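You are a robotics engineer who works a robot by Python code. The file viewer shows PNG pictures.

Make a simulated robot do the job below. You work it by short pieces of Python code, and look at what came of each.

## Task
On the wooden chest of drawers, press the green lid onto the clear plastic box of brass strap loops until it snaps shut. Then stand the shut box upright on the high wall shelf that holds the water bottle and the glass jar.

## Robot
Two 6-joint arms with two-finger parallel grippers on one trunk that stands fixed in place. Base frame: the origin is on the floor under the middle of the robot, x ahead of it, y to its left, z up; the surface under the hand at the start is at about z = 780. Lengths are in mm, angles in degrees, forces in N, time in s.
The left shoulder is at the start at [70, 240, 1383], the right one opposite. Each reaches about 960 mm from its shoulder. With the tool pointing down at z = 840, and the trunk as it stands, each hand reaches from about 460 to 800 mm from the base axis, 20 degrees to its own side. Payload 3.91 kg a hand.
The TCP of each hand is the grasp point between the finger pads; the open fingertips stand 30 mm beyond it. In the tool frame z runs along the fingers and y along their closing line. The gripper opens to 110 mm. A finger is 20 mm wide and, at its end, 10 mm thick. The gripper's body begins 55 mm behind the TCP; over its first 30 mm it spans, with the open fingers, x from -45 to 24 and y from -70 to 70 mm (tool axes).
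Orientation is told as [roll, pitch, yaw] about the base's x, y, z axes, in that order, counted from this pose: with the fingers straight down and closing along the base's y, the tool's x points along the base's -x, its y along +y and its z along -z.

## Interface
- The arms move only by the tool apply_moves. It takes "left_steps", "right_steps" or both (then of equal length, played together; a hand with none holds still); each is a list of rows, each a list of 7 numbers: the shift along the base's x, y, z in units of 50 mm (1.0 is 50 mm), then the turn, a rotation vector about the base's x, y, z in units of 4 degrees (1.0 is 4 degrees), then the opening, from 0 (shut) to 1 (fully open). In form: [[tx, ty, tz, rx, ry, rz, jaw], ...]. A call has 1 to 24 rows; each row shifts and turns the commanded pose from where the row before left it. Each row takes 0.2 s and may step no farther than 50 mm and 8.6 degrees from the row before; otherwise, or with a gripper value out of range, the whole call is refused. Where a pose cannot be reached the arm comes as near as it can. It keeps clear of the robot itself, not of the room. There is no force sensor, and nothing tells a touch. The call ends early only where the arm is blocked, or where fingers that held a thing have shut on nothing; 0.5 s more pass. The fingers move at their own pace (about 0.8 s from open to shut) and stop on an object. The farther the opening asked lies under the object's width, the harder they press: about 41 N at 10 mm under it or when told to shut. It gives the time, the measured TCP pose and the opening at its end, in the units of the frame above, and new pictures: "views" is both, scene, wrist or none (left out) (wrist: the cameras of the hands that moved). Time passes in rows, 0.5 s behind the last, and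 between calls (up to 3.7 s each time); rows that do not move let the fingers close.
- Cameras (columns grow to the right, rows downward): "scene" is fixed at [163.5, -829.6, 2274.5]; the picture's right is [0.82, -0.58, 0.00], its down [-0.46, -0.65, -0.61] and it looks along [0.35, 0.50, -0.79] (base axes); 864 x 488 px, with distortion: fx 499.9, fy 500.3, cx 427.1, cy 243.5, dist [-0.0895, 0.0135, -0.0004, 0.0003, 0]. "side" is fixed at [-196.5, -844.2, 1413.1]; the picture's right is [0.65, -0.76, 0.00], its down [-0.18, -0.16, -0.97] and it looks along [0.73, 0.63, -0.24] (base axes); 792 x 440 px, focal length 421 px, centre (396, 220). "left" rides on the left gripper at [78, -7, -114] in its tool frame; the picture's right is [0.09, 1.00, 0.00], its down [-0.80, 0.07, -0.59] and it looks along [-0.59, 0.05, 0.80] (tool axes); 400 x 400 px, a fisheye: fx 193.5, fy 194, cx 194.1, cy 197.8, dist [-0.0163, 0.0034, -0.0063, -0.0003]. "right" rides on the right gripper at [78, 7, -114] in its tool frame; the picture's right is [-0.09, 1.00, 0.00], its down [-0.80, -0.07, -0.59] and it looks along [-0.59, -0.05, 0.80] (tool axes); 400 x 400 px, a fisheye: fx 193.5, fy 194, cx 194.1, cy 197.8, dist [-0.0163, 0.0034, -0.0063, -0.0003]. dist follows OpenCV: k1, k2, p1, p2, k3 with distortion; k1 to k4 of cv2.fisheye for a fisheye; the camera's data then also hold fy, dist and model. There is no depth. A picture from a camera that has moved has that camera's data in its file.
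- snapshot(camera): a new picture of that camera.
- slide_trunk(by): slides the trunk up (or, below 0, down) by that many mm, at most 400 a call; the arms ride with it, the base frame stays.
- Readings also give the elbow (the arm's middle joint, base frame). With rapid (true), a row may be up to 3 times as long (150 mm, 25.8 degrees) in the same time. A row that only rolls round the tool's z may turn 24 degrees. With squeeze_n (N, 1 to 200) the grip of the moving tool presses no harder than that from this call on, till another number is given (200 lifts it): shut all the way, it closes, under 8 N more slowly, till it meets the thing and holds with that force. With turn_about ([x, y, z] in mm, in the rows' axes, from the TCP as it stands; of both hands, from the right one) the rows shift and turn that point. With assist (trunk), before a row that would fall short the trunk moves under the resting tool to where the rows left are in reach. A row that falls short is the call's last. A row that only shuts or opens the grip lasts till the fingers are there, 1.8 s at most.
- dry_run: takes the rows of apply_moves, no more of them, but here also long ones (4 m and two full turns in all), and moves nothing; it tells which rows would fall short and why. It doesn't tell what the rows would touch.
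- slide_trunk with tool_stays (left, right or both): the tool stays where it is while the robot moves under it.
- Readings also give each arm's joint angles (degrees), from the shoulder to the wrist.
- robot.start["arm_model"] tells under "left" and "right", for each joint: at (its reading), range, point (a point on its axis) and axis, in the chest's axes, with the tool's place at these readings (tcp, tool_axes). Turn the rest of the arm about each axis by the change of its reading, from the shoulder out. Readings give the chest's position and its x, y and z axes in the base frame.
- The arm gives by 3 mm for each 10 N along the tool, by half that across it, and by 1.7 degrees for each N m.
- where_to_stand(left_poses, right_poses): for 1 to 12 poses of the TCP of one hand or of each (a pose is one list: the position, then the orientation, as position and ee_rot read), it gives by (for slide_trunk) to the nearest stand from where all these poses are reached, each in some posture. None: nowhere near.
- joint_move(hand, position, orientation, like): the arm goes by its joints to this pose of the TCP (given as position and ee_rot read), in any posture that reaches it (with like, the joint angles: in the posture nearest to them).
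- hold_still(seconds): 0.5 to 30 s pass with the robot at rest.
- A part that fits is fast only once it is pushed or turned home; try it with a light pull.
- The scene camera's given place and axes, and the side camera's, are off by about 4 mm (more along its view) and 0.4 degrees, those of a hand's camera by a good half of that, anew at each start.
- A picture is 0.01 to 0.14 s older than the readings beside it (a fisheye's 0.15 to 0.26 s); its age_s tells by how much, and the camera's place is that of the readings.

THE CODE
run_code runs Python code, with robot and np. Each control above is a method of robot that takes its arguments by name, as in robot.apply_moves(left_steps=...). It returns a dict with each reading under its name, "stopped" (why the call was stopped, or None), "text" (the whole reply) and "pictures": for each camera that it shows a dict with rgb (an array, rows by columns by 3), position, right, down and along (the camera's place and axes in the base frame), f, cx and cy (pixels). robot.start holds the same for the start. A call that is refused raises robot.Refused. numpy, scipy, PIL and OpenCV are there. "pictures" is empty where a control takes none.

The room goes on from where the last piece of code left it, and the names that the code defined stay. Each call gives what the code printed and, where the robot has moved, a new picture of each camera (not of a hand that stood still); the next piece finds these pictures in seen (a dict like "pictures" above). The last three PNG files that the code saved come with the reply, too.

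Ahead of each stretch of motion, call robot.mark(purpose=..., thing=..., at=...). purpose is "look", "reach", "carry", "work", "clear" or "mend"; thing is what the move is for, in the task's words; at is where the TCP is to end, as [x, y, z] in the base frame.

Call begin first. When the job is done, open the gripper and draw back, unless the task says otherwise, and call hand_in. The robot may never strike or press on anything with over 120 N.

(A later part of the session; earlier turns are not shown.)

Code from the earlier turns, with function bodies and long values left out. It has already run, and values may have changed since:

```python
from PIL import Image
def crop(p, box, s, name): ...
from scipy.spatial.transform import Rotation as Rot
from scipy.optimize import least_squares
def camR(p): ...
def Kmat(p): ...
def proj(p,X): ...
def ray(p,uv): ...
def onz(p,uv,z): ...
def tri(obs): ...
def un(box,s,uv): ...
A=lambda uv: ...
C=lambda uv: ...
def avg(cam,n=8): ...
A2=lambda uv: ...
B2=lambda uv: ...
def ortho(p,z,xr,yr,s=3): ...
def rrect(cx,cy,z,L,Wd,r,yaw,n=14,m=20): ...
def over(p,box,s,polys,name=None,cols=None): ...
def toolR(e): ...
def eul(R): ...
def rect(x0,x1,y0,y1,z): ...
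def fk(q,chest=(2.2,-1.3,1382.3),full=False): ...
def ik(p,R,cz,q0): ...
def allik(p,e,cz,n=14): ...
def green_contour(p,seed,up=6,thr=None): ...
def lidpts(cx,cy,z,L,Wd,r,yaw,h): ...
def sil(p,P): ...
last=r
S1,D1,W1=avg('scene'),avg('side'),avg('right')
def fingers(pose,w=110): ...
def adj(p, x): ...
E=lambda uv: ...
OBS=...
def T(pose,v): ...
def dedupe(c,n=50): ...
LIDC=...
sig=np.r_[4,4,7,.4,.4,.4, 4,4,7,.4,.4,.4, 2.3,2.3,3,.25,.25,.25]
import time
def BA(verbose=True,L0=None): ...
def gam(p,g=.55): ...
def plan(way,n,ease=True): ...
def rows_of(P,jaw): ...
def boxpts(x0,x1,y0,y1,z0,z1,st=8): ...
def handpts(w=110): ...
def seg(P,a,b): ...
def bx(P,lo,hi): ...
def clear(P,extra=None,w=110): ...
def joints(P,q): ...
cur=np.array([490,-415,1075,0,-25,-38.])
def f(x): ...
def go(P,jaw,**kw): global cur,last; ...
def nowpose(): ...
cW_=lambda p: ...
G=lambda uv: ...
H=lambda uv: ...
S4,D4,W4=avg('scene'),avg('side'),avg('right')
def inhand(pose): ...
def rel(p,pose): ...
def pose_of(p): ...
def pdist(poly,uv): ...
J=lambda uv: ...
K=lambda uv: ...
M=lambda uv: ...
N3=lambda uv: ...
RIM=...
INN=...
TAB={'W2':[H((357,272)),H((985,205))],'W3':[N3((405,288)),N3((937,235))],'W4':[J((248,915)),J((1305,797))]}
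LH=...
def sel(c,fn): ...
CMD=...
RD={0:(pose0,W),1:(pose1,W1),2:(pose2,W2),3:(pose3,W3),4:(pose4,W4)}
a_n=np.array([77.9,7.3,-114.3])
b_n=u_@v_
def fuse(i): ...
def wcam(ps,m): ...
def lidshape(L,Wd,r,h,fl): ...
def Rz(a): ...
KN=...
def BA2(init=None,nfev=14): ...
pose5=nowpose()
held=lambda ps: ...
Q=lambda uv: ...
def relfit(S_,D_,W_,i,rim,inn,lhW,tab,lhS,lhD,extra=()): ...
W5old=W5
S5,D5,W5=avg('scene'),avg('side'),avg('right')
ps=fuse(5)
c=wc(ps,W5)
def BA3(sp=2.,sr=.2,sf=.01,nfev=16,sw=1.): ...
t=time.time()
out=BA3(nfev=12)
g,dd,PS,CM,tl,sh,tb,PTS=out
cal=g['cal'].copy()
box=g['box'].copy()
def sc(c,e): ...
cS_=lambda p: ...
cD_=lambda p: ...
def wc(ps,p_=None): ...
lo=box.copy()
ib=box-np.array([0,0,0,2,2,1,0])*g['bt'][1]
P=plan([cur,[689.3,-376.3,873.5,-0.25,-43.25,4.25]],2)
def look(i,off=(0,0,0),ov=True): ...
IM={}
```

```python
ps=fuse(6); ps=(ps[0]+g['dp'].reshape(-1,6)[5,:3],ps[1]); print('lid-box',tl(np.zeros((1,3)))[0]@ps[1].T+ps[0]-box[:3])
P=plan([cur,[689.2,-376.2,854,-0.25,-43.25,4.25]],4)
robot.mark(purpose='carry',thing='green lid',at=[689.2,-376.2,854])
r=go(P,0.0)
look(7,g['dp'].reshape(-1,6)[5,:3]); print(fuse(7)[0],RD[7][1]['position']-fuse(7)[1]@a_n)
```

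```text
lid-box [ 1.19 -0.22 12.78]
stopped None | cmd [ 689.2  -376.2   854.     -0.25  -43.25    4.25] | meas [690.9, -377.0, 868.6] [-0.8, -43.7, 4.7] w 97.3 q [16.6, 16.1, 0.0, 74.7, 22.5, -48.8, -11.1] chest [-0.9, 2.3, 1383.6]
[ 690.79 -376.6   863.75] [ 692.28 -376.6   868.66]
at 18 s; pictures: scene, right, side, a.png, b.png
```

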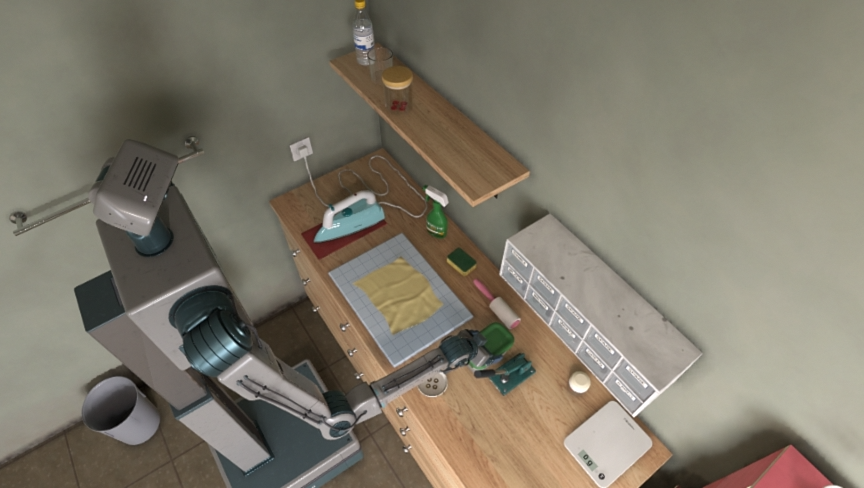

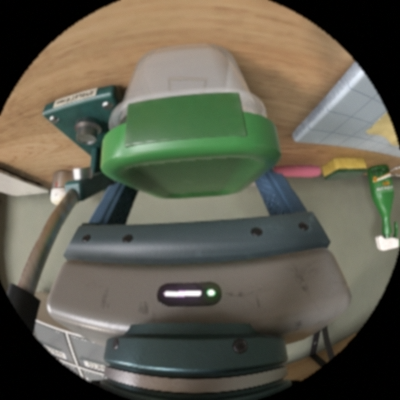

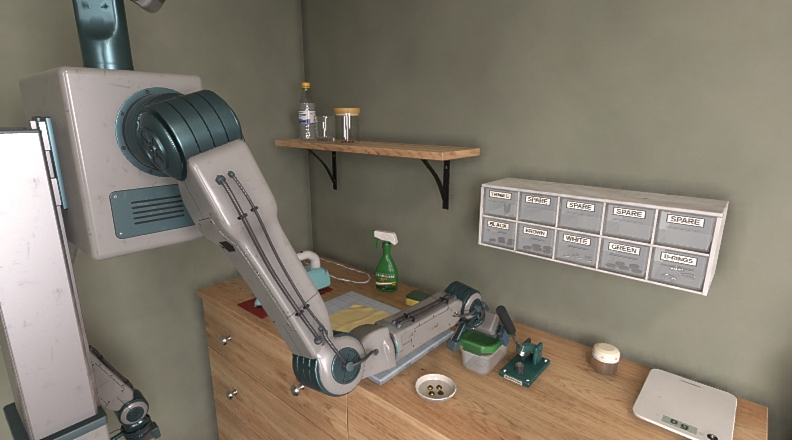

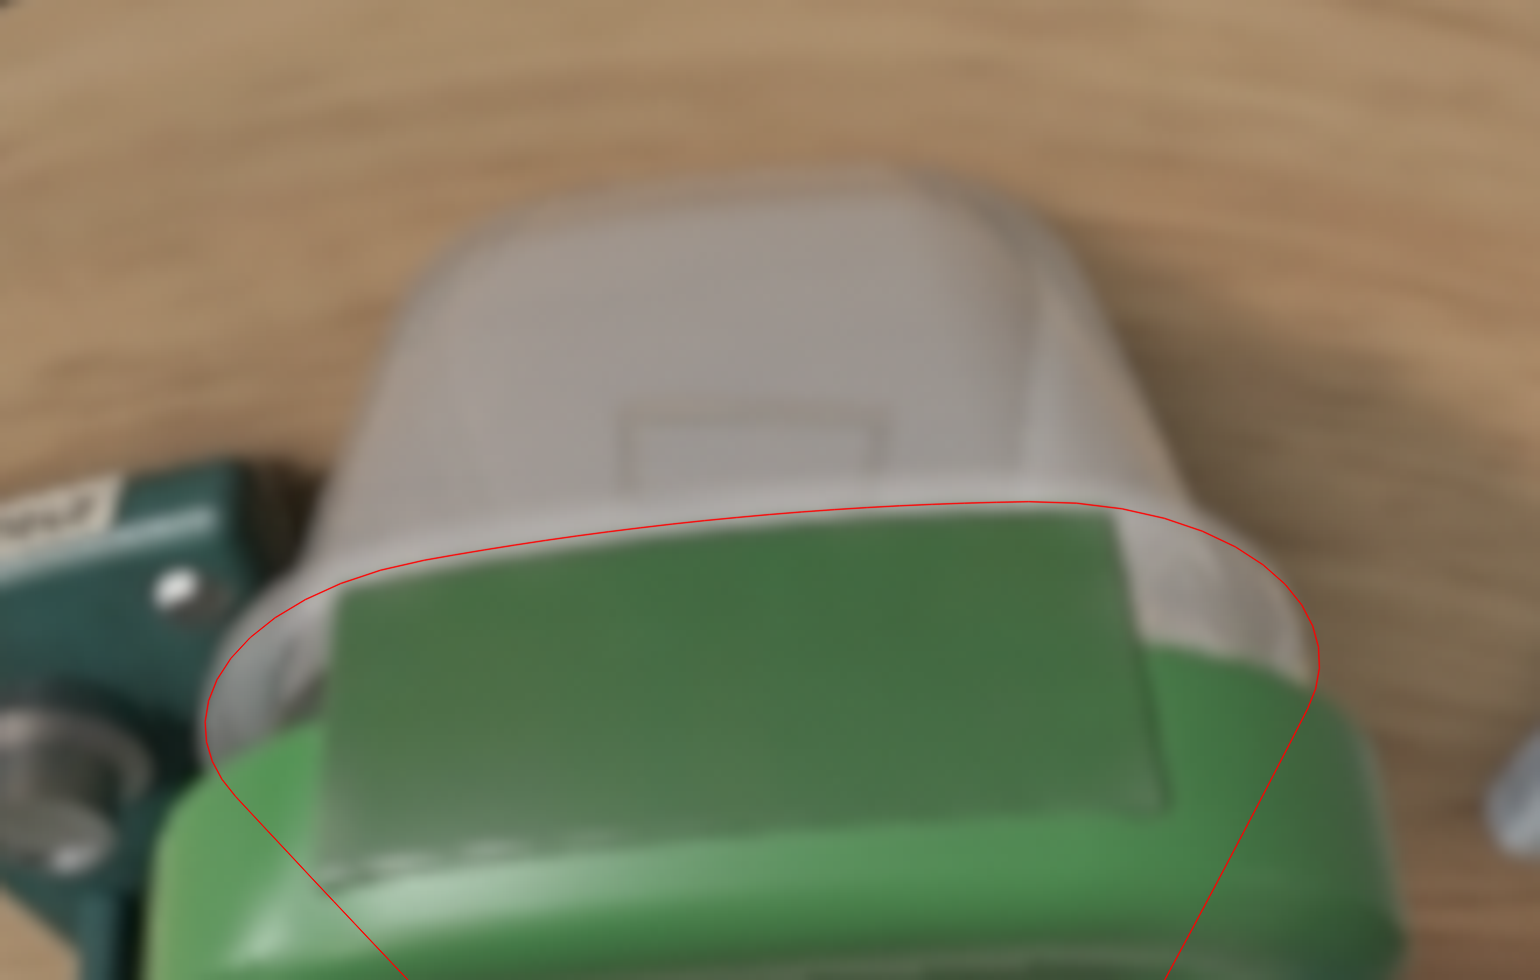

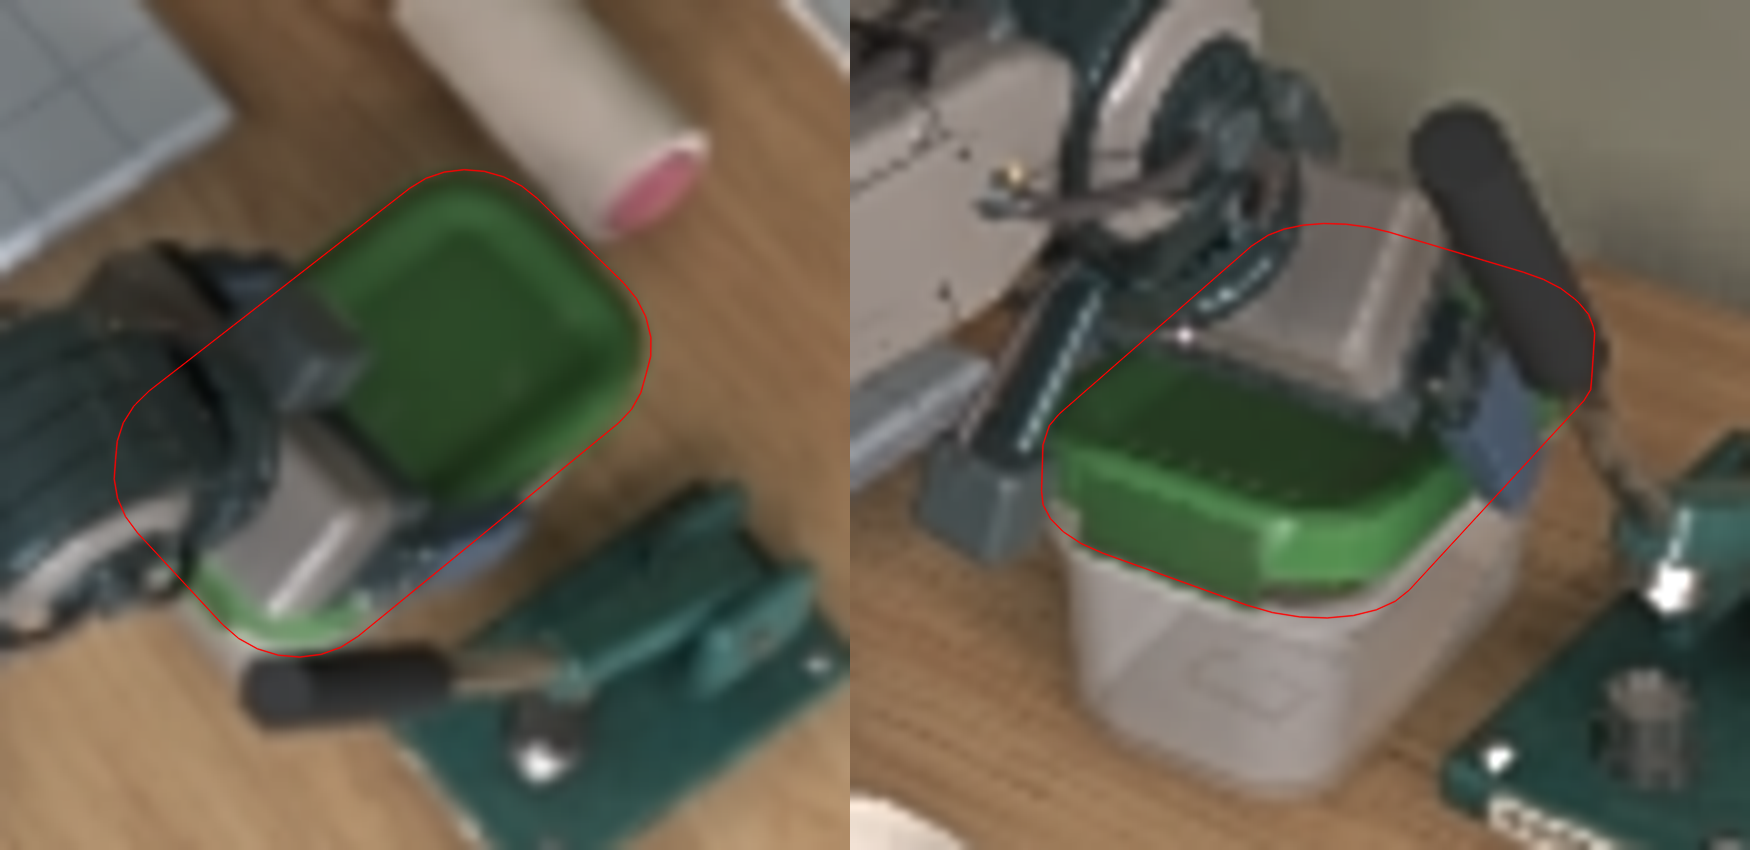

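```python
S7,D7,W7=IM[7]; S6,D6,W6=IM[6]
def stretch(p,lo_=30,hi=200):
    q=dict(p); q['rgb']=np.clip((np.array(p['rgb'])-lo_)/(hi-lo_),0,1)*255; return q
over(stretch(W7,10,190),(85,70,295,210),8,[],'a.png')
Image.fromarray(np.hstack([over(stretch(D_),(450,320,510,380),10,[]) for D_ in (D5,D6,D7)])).save('b.png')
over(stretch(W6,10,190),(85,70,295,210),8,[],'c.png')
print(last['text'])
```

```text
clock: 18.2
left_position: [80.6, 311.0, 480.0]
left_ee_rot: [4.4, -5.8, -1.8]
left_grip_width: 110.1
left_joint angles: [-23.7, 4.9, 0.0, 49.5, 0.1, -20.1, 0.5]
left_elbow: [-75.0, 276.2, 1002.0]
right_position: [690.9, -377.0, 868.6]
right_ee_rot: [-0.8, -43.7, 4.7]
right_grip_width: 97.3
right_joint angles: [16.6, 16.1, 0.0, 74.7, 22.5, -48.8, -11.1]
right_elbow: [201.9, -354.0, 1010.3]
right joints allow a turn about the tool's z of: [180.0, -160.0]
trunk travel left (down, up): [-878.0, 62.0]
chest position: [-0.9, 2.3, 1383.6]
chest axes: [[1.0, 0.0, 0.0014], [0.0, 1.0, -0.0014], [-0.0014, 0.0014, 1.0]]
at 18 s; pictures: a.png, b.png, c.png
```

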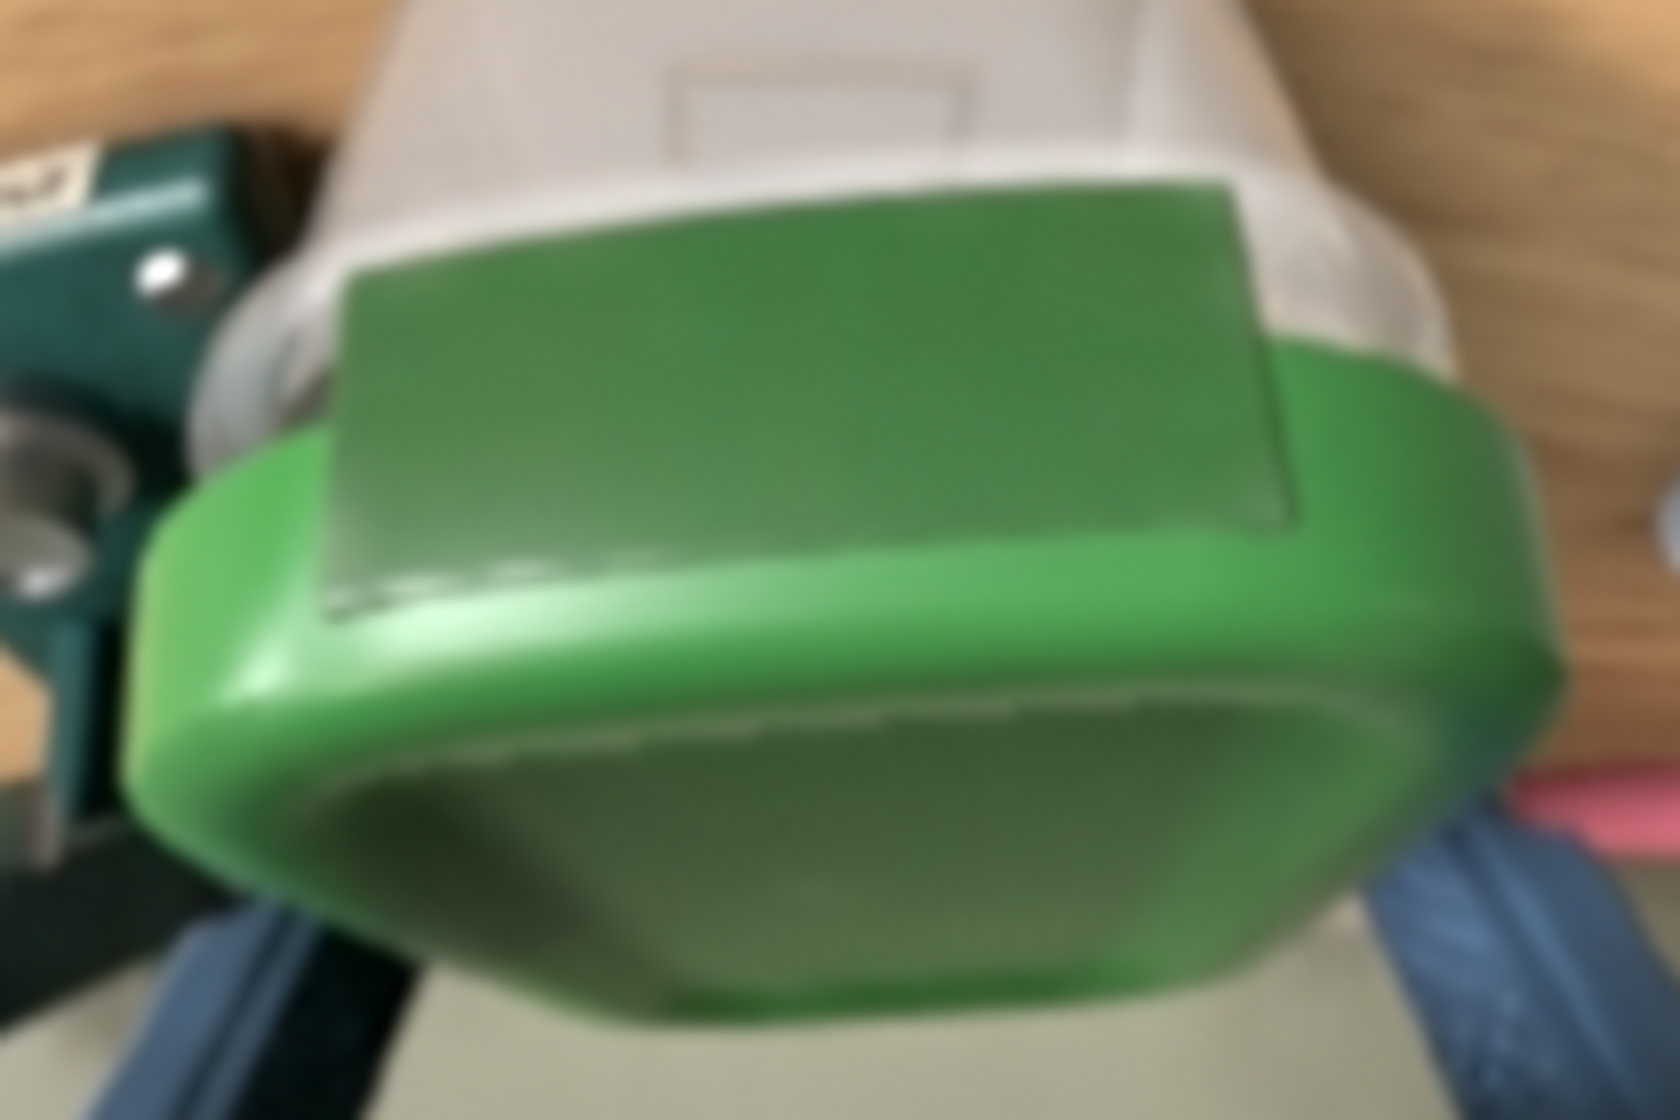

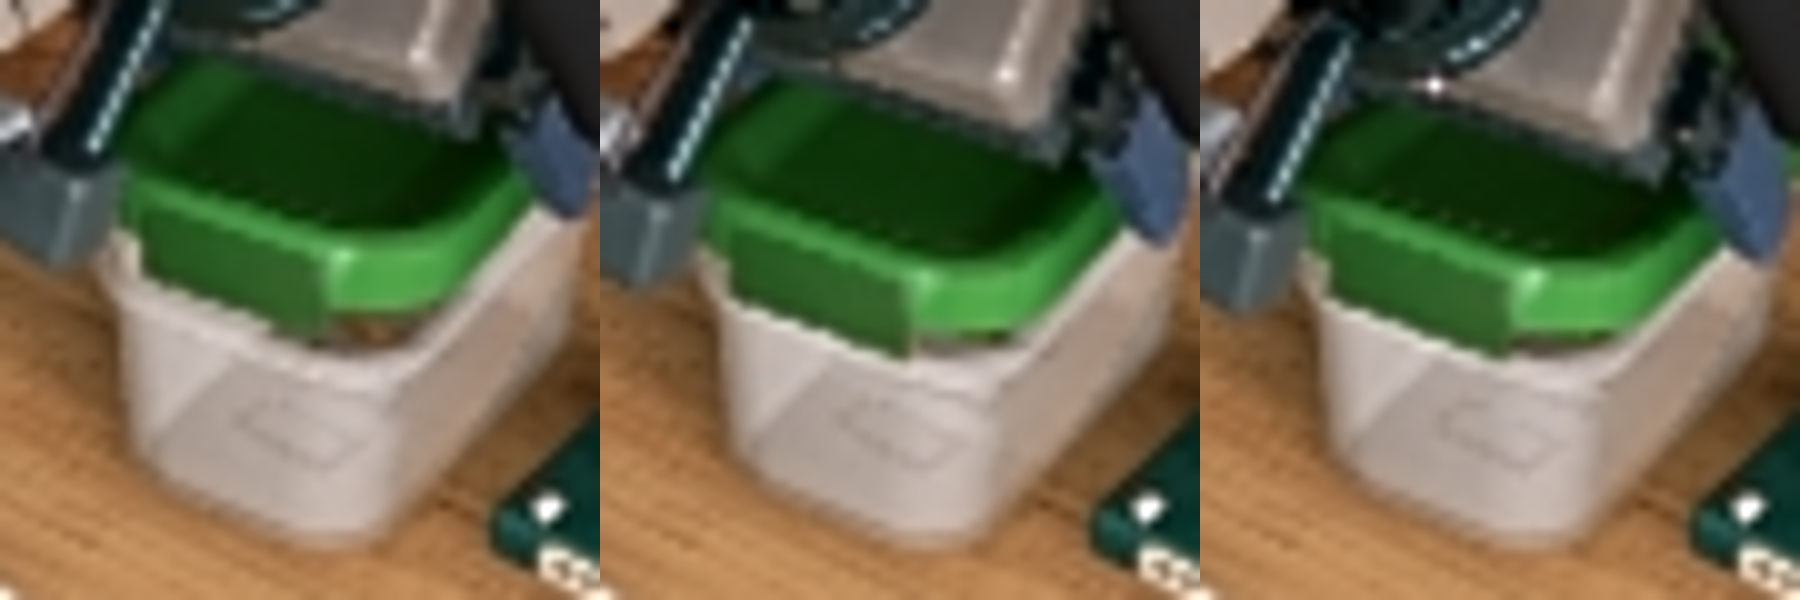

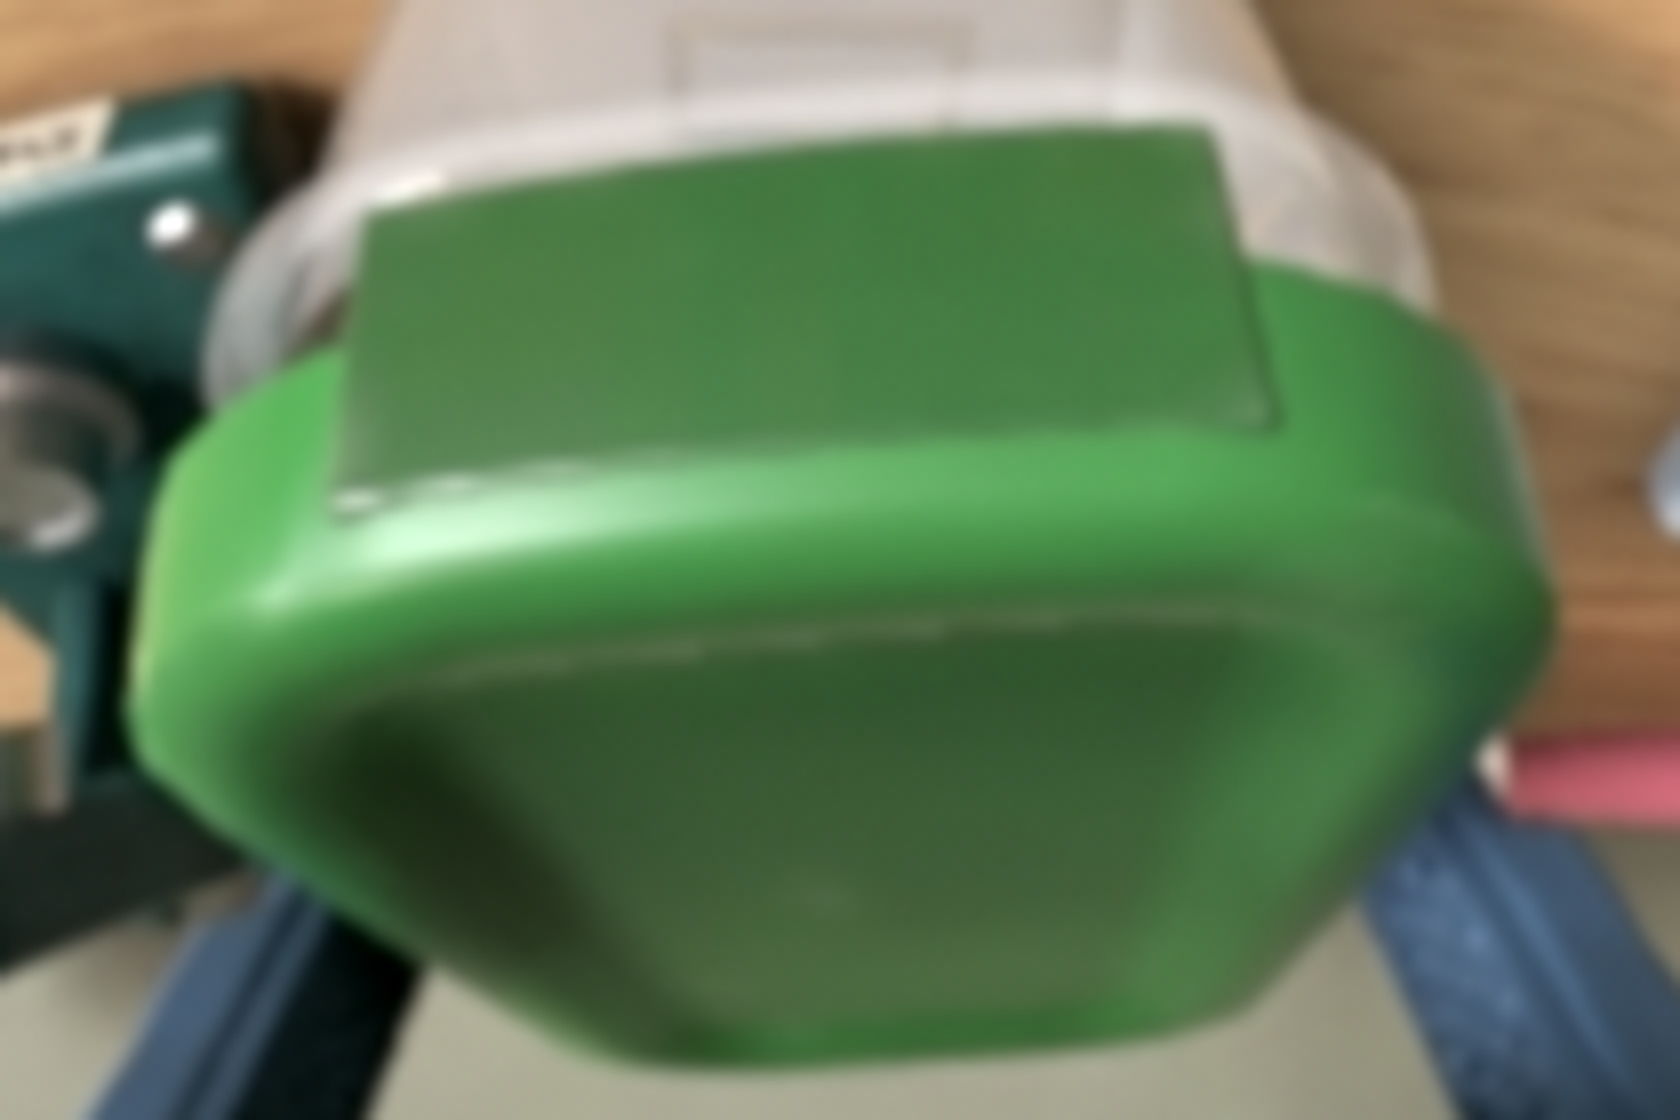

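```python
U=lambda uv:un((85,70),8,uv)
DAT={6:dict(rim=[U(u) for u in [(205,390),(205,340),(228,270),(270,215),(330,172),(450,130),(620,98),(800,75),(1000,63),(1150,64),(1280,90),(1360,145),(1412,210),(1436,290)]],
  lid=[U(u) for u in [(320,352),(225,405),(175,455),(145,560),(128,690),(135,755),(200,820),(460,985),(600,1058),(700,1075),(900,1068),(1100,1050),(1230,1020),(1330,930),(1510,705),(1558,625),(1545,540),(1512,420),(1470,345),(1385,293),(1280,260)]],
  tab=[U((365,215)),U((1212,122))],top=[U((338,515)),U((1272,425))],pts=[('loop1a',U((965,25))),('loop1b',U((677,28))),('sNL',U((187,234)))]),
 7:dict(rim=[U(u) for u in [(190,460),(190,415),(212,340),(255,280),(320,238),(450,198),(620,163),(800,140),(1000,127),(1150,127),(1300,160),(1385,215),(1435,285),(1457,360)]],
  lid=[U(u) for u in [(305,428),(210,475),(160,520),(135,600),(123,740),(130,800),(200,862),(460,975),(600,1022),(700,1030),(900,1022),(1100,1003),(1230,973),(1320,912),(1520,750),(1567,685),(1558,600),(1530,470),(1490,405),(1400,355),(1290,332)]],
  tab=[U((345,277)),U((1230,183))],top=[U((328,615)),U((1292,527))],pts=[('loop1a',U((970,72))),('loop1b',U((675,75))),('sNL',U((177,282)))])}
Pb=np.vstack([rrect(*box),rrect(*lo)])
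def meas(i):
    ps,p_=RD[i]; R=Rot.from_matrix([ps[1],camR(p_).T@b_n]).mean().as_matrix(); return (ps[0]+np.array(p_['position'])-R@a_n)/2,R
def fitstate(i,show=True):
    d=DAT[i]; F=meas(i); S_,D_,W_=IM[i]; cs,cd=cS_(S_),cD_(D_)
    def parts(x):
        ps=(F[0]+x[:3],Rot.from_rotvec(np.radians(x[3:6])).as_matrix()@F[1]); Rl=Rz(box[6])@Rot.from_euler('xyz',x[9:12],degrees=True).as_matrix(); tl_=box[:3]+Rz(box[6])@x[6:9]
        return ps,Rl,tl_
    def f(x):
        ps,Rl,t_=parts(x); c=wc(ps); r=[x[:6]/[4,4,4,.25,.25,.25]]; L=sh@Rl.T+t_
        if d.get('rim'): r+=[(pdist(proj(c,sil(c,Pb)),np.array(d['rim']))-g['b'][2])/.8]
        r+=[(pdist(proj(c,sil(c,L)),np.array(d['lid']))-g['b'][2])/.7,(proj(c,tb@Rl.T+t_)-d['tab']).ravel()/.6]
        for n,uv in d['pts']: r.append((proj(c,PTS[n])[0]-uv)/.7)
        if 'S' in d: r.append((pdist(proj(cs,sil(cs,L)),np.array(d['S']))-g['b'][0])/.6)
        if 'D' in d: r.append((pdist(proj(cd,sil(cd,L)),np.array(d['D']))-g['b'][1])/.6)
        return np.concatenate(r)
    o=least_squares(f,np.r_[np.zeros(8),10,0,0,0]); sd=np.sqrt(np.diag(np.linalg.inv(o.jac.T@o.jac))); ps,Rl,t_=parts(o.x)
    print(i,'hand off',o.x[:6],'\n  lid in box frame',o.x[6:],'sd',sd[6:],'res',o.fun.std().round(2))
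    print('  near tab',((tb@Rl.T+t_-box[:3])@Rz(box[6])),'far tab',((tb*[-1,1,1])@Rl.T+t_-box[:3])@Rz(box[6]))
    print('  lid centre in tool',(t_-ps[0])@ps[1],'tool pitch for level lid',eul(Rz(box[6])@Rl.T@ps[1]))
    return ps,Rl,t_
f6=fitstate(6); f7=fitstate(7)
ims=[]
for i,ff in ((6,f6),(7,f7)):
    L=sh@ff[1].T+ff[2]; S_,D_,W_=IM[i]
    ims.append(np.hstack([over(cS_(S_),(450,310,530,380),10,[sil(cS_(S_),L)]),over(cD_(D_),(450,310,530,380),10,[sil(cD_(D_),L),tb@ff[1].T+ff[2]])]))
Image.fromarray(np.vstack(ims)).save('a.png')
```

```text
6 hand off [ 3.02  0.84  1.27 -0.03  0.04 -0.02] 
  lid in box frame [ 1.37  0.37 12.97 -0.15 -0.38  0.17] sd [0.45 0.41 0.54 0.33 0.27 0.4 ] res 0.51
  near tab [[-80.34 -25.55   0.79]
 [-80.49  25.74   0.65]] far tab [[ 83.4  -25.05   1.88]
 [ 83.25  26.24   1.75]]
  lid centre in tool [ 3.75  0.3  27.12] tool pitch for level lid [ -0.11 -42.96   3.99]
7 hand off [ 2.31  1.16 -0.1   0.14  0.48 -0.1 ] 
  lid in box frame [ 1.07  0.09  5.54 -0.57  4.26 -0.29] sd [0.44 0.42 0.5  0.31 0.26 0.41] res 0.61
  near tab [[-81.56 -25.25   0.21]
 [-81.33  26.03  -0.3 ]] far tab [[ 81.73 -26.09 -11.96]
 [ 81.96  25.2  -12.47]]
  lid centre in tool [ 4.9  -0.07 27.39] tool pitch for level lid [  0.22 -47.49   4.1 ]
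at 18 s; pictures: a.png
```

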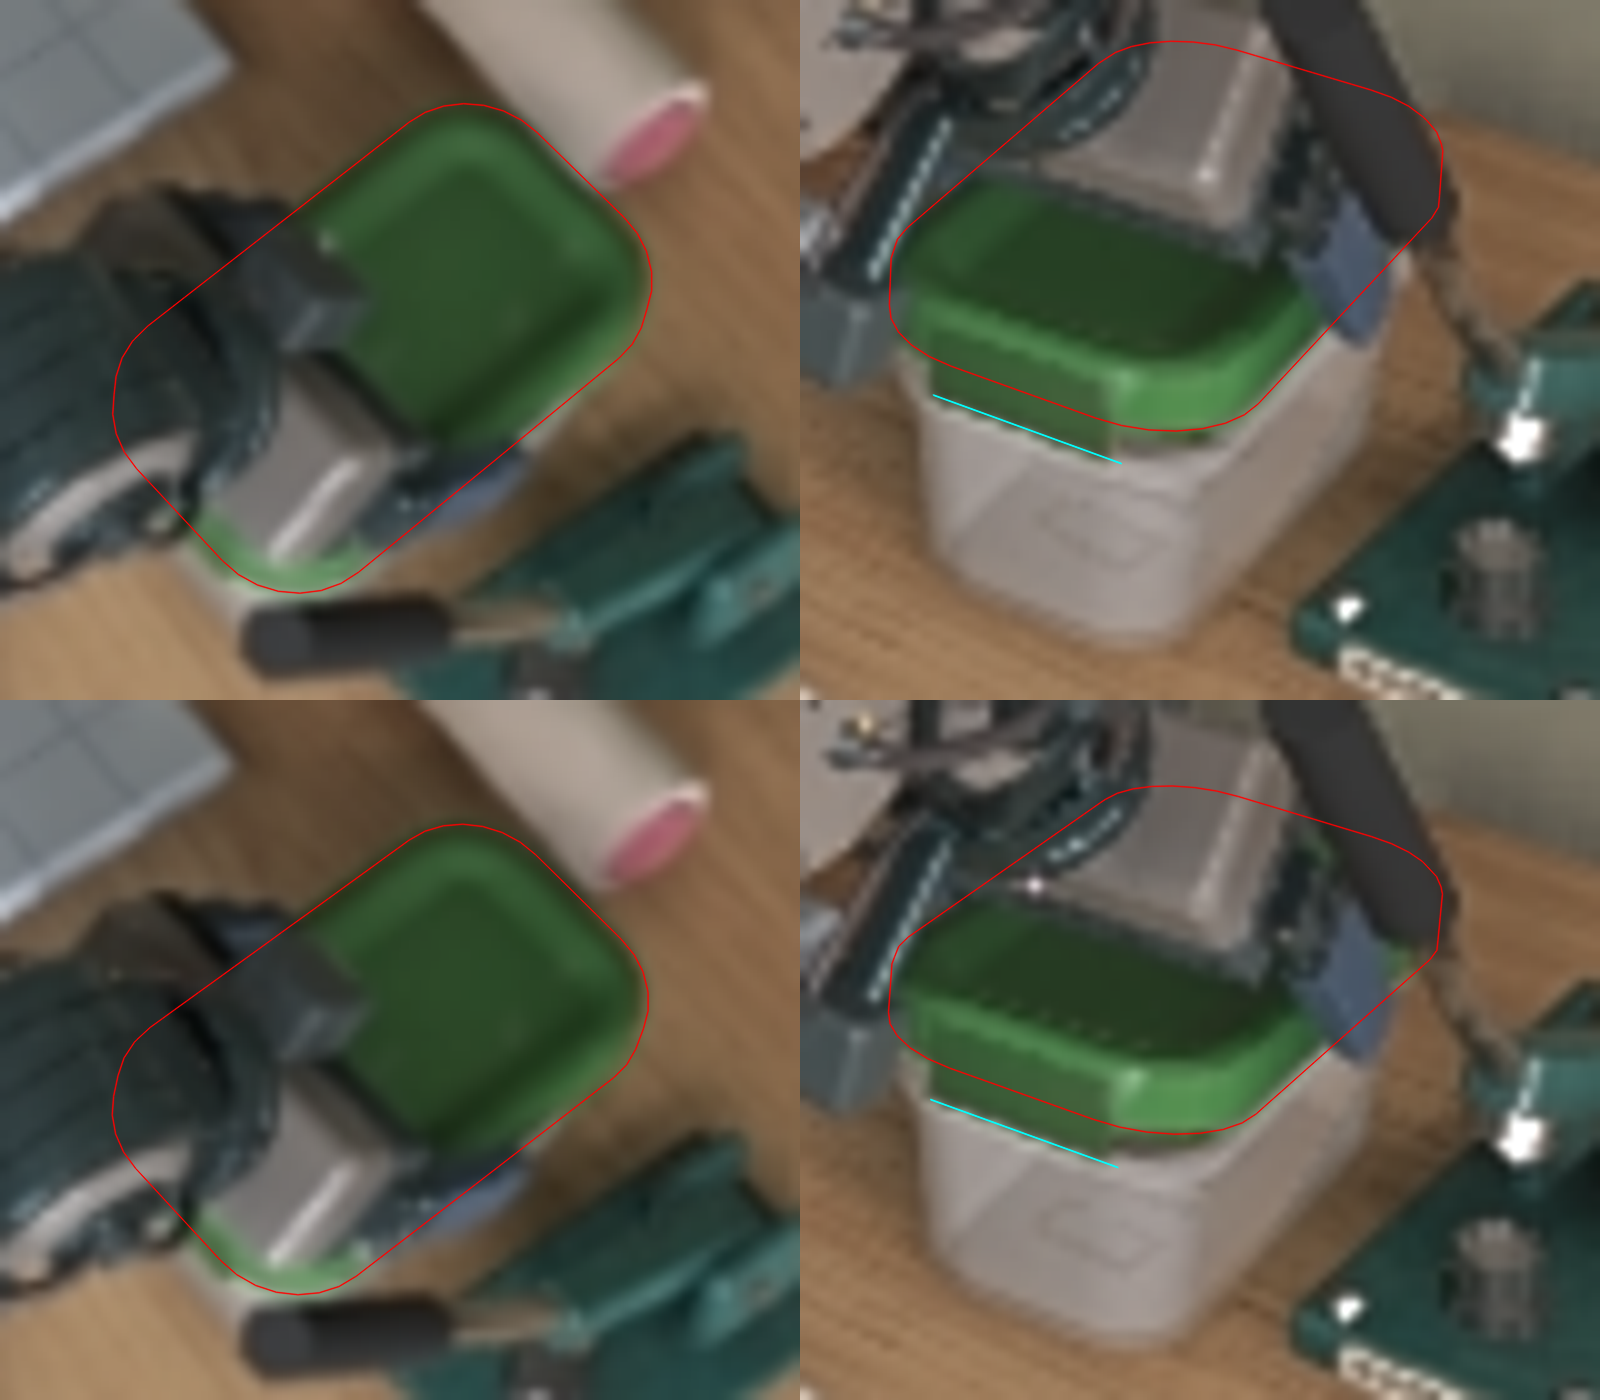

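```python
for i,ff in ((6,f6),(7,f7)):
    c=wc(ff[0]); o=(np.array(c['position'])-ff[2])@ff[1]; print('cam in lid frame',o)
    for nm in ('tab','top'):
        d=ray(c,DAT[i][nm])@ff[1]
        for X in (-82,-84,-86,-88):
            Pp=o+d*((X-o[0])/d[:,0])[:,None]; print(i,nm,X,'width',(Pp[1,1]-Pp[0,1]).round(1),'mid',Pp[:,1].mean().round(1),'z',Pp[:,2])
im=np.hstack([over(stretch(D_,20,170),(452,328,494,366),20,[]) for D_ in (D6,D7)]); Image.fromarray(im).save('a.png')
over(stretch(D4,10,170),(450,288,520,335),22,[],'b.png')
```

```text
cam in lid frame [-150.      6.54   52.94]
6 tab -82 width 51.1 mid 0.2 z [-11.76 -12.02]
6 tab -84 width 49.6 mid 0.4 z [ -9.85 -10.11]
6 tab -86 width 48.1 mid 0.6 z [-7.95 -8.2 ]
6 tab -88 width 46.6 mid 0.8 z [-6.05 -6.29]
6 top -82 width 49.9 mid 0.3 z [10.3 10.3]
6 top -84 width 48.5 mid 0.5 z [11.55 11.56]
6 top -86 width 47.0 mid 0.7 z [12.8  12.81]
6 top -88 width 45.5 mid 0.8 z [14.06 14.06]
cam in lid frame [-153.17    5.8    41.97]
7 tab -82 width 51.0 mid 0.1 z [-11.24 -11.32]
7 tab -84 width 49.5 mid 0.2 z [-9.75 -9.82]
7 tab -86 width 48.1 mid 0.4 z [-8.25 -8.32]
7 tab -88 width 46.7 mid 0.5 z [-6.76 -6.83]
7 top -82 width 50.3 mid 0.1 z [10.68 10.82]
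7 top -84 width 48.9 mid 0.2 z [11.56 11.69]
7 top -86 width 47.5 mid 0.4 z [12.44 12.57]
7 top -88 width 46.1 mid 0.6 z [13.32 13.44]
at 18 s; pictures: a.png, b.png
```

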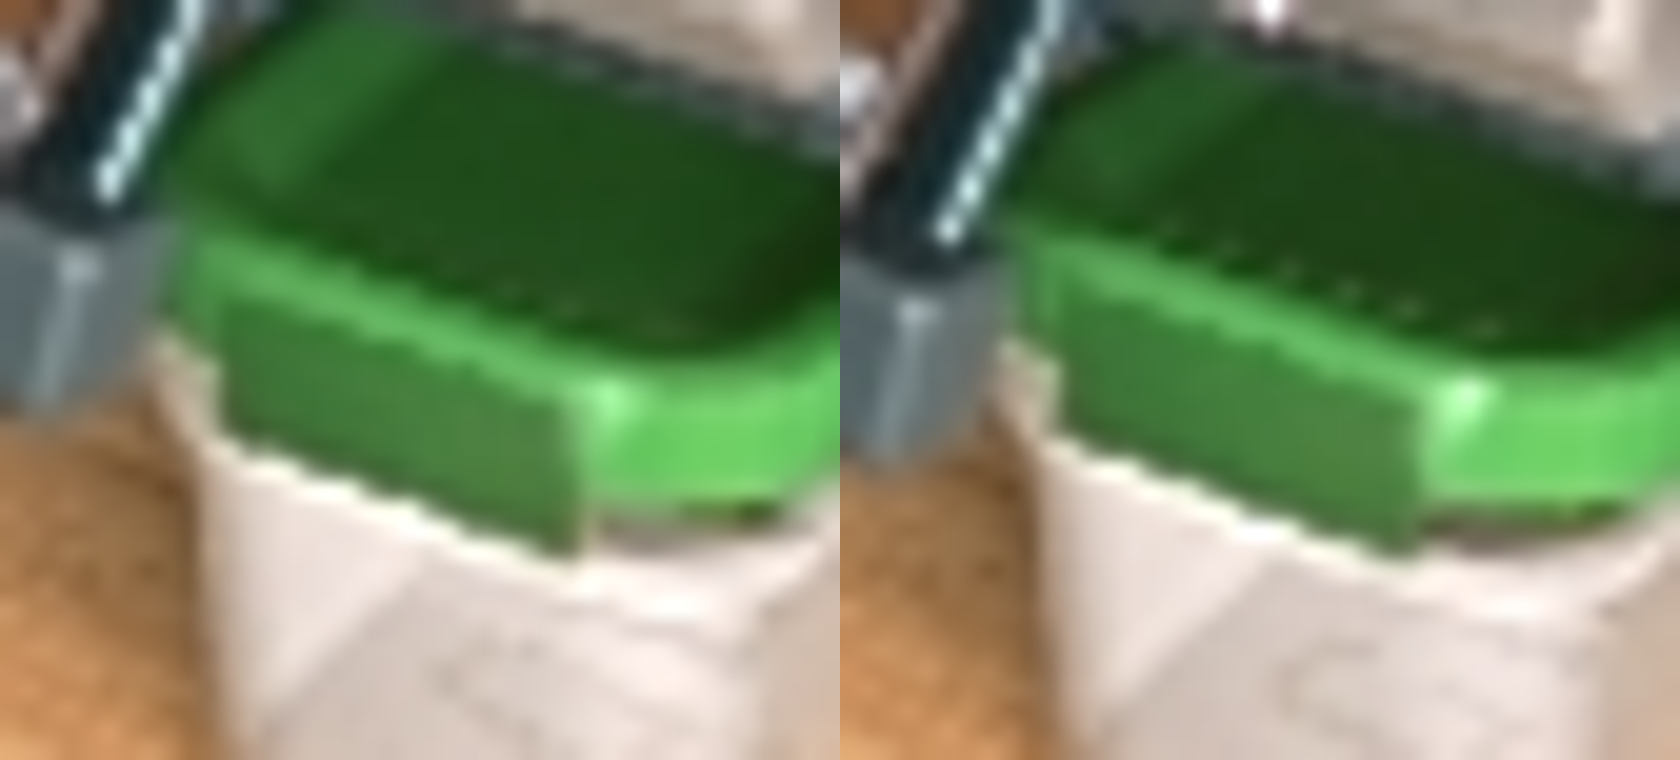

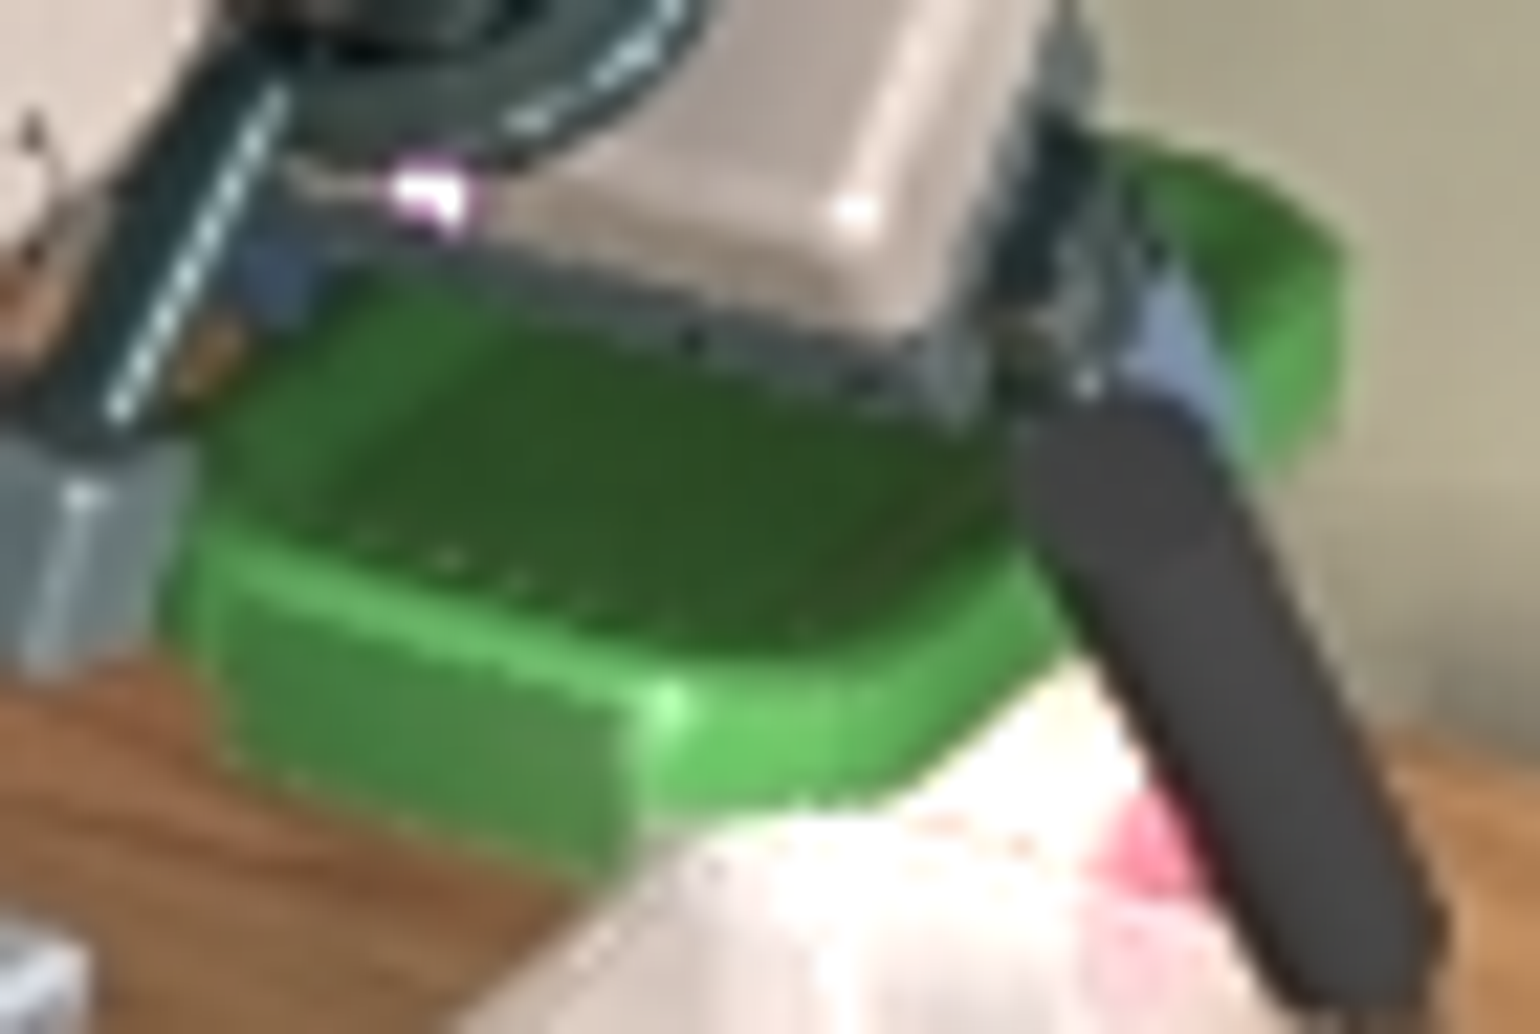

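```python
tb=np.array([[-85.5,-24.25,-8.5],[-85.5,24.25,-8.5]]); f6=fitstate(6); f7=fitstate(7)
P=np.array([cur,[689.2,-376.2,862,-0.25,-43.25,4.25],[689.0,-376.3,869,-0.2,-43.25,4.25],[687.3,-376.5,870,-0.1,-43.25,4.2]])
robot.mark(purpose='mend',thing='green lid',at=[687.3,-376.5,870])
r=go(P,0.0)
def look(i):
    S_,D_,W_=avg('scene'),avg('side'),avg('right'); RD[i]=(nowpose(),W_); CMD[i]=list(cur); IM[i]=(S_,D_,W_)
    over(stretch(W_,10,190),(85,70,295,210),8,[],'a.png')
    Image.fromarray(np.hstack([over(cS_(S_),(450,310,530,380),10,[]),over(cD_(D_),(450,310,530,380),10,[])])).save('b.png')
    print('meas',meas(i)[0],eul(meas(i)[1]))
look(8)
```

```text
6 hand off [ 3.02  0.84  1.27 -0.03  0.04 -0.02] 
  lid in box frame [ 1.39  0.15 13.   -0.19 -0.36 -0.19] sd [0.44 0.4  0.54 0.33 0.26 0.37] res 0.55
  near tab [[-84.14 -23.85   4.04]
 [-83.98  24.65   3.88]] far tab [[ 86.86 -24.4    5.12]
 [ 87.02  24.1    4.96]]
  lid centre in tool [ 3.72  0.08 27.1 ] tool pitch for level lid [ -0.05 -42.98   4.31]
7 hand off [ 2.31  1.16 -0.1   0.14  0.48 -0.1 ] 
  lid in box frame [ 1.02 -0.1   5.49 -0.6   4.21 -0.6 ] sd [0.44 0.41 0.5  0.31 0.26 0.39] res 0.59
  near tab [[-85.1  -23.53   3.54]
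 [-84.63  24.96   3.03]] far tab [[ 85.43 -25.33  -9.  ]
 [ 85.9   23.17  -9.51]]
  lid centre in tool [ 4.97 -0.26 27.39] tool pitch for level lid [  0.23 -47.44   4.4 ]
stopped None | cmd [ 687.3  -376.5   870.     -0.1   -43.25    4.2 ] | meas [686.2, -376.4, 870.3] [-0.1, -43.3, 4.1] w 96.8 q [15.7, 16.5, 0.0, 76.8, 22.7, -50.1, -10.2] chest [1.9, -0.3, 1381.5]
meas [ 687.13 -376.48  870.37] [ -0.17 -43.29   4.11]
at 19 s; pictures: scene, right, side, a.png, b.png
```

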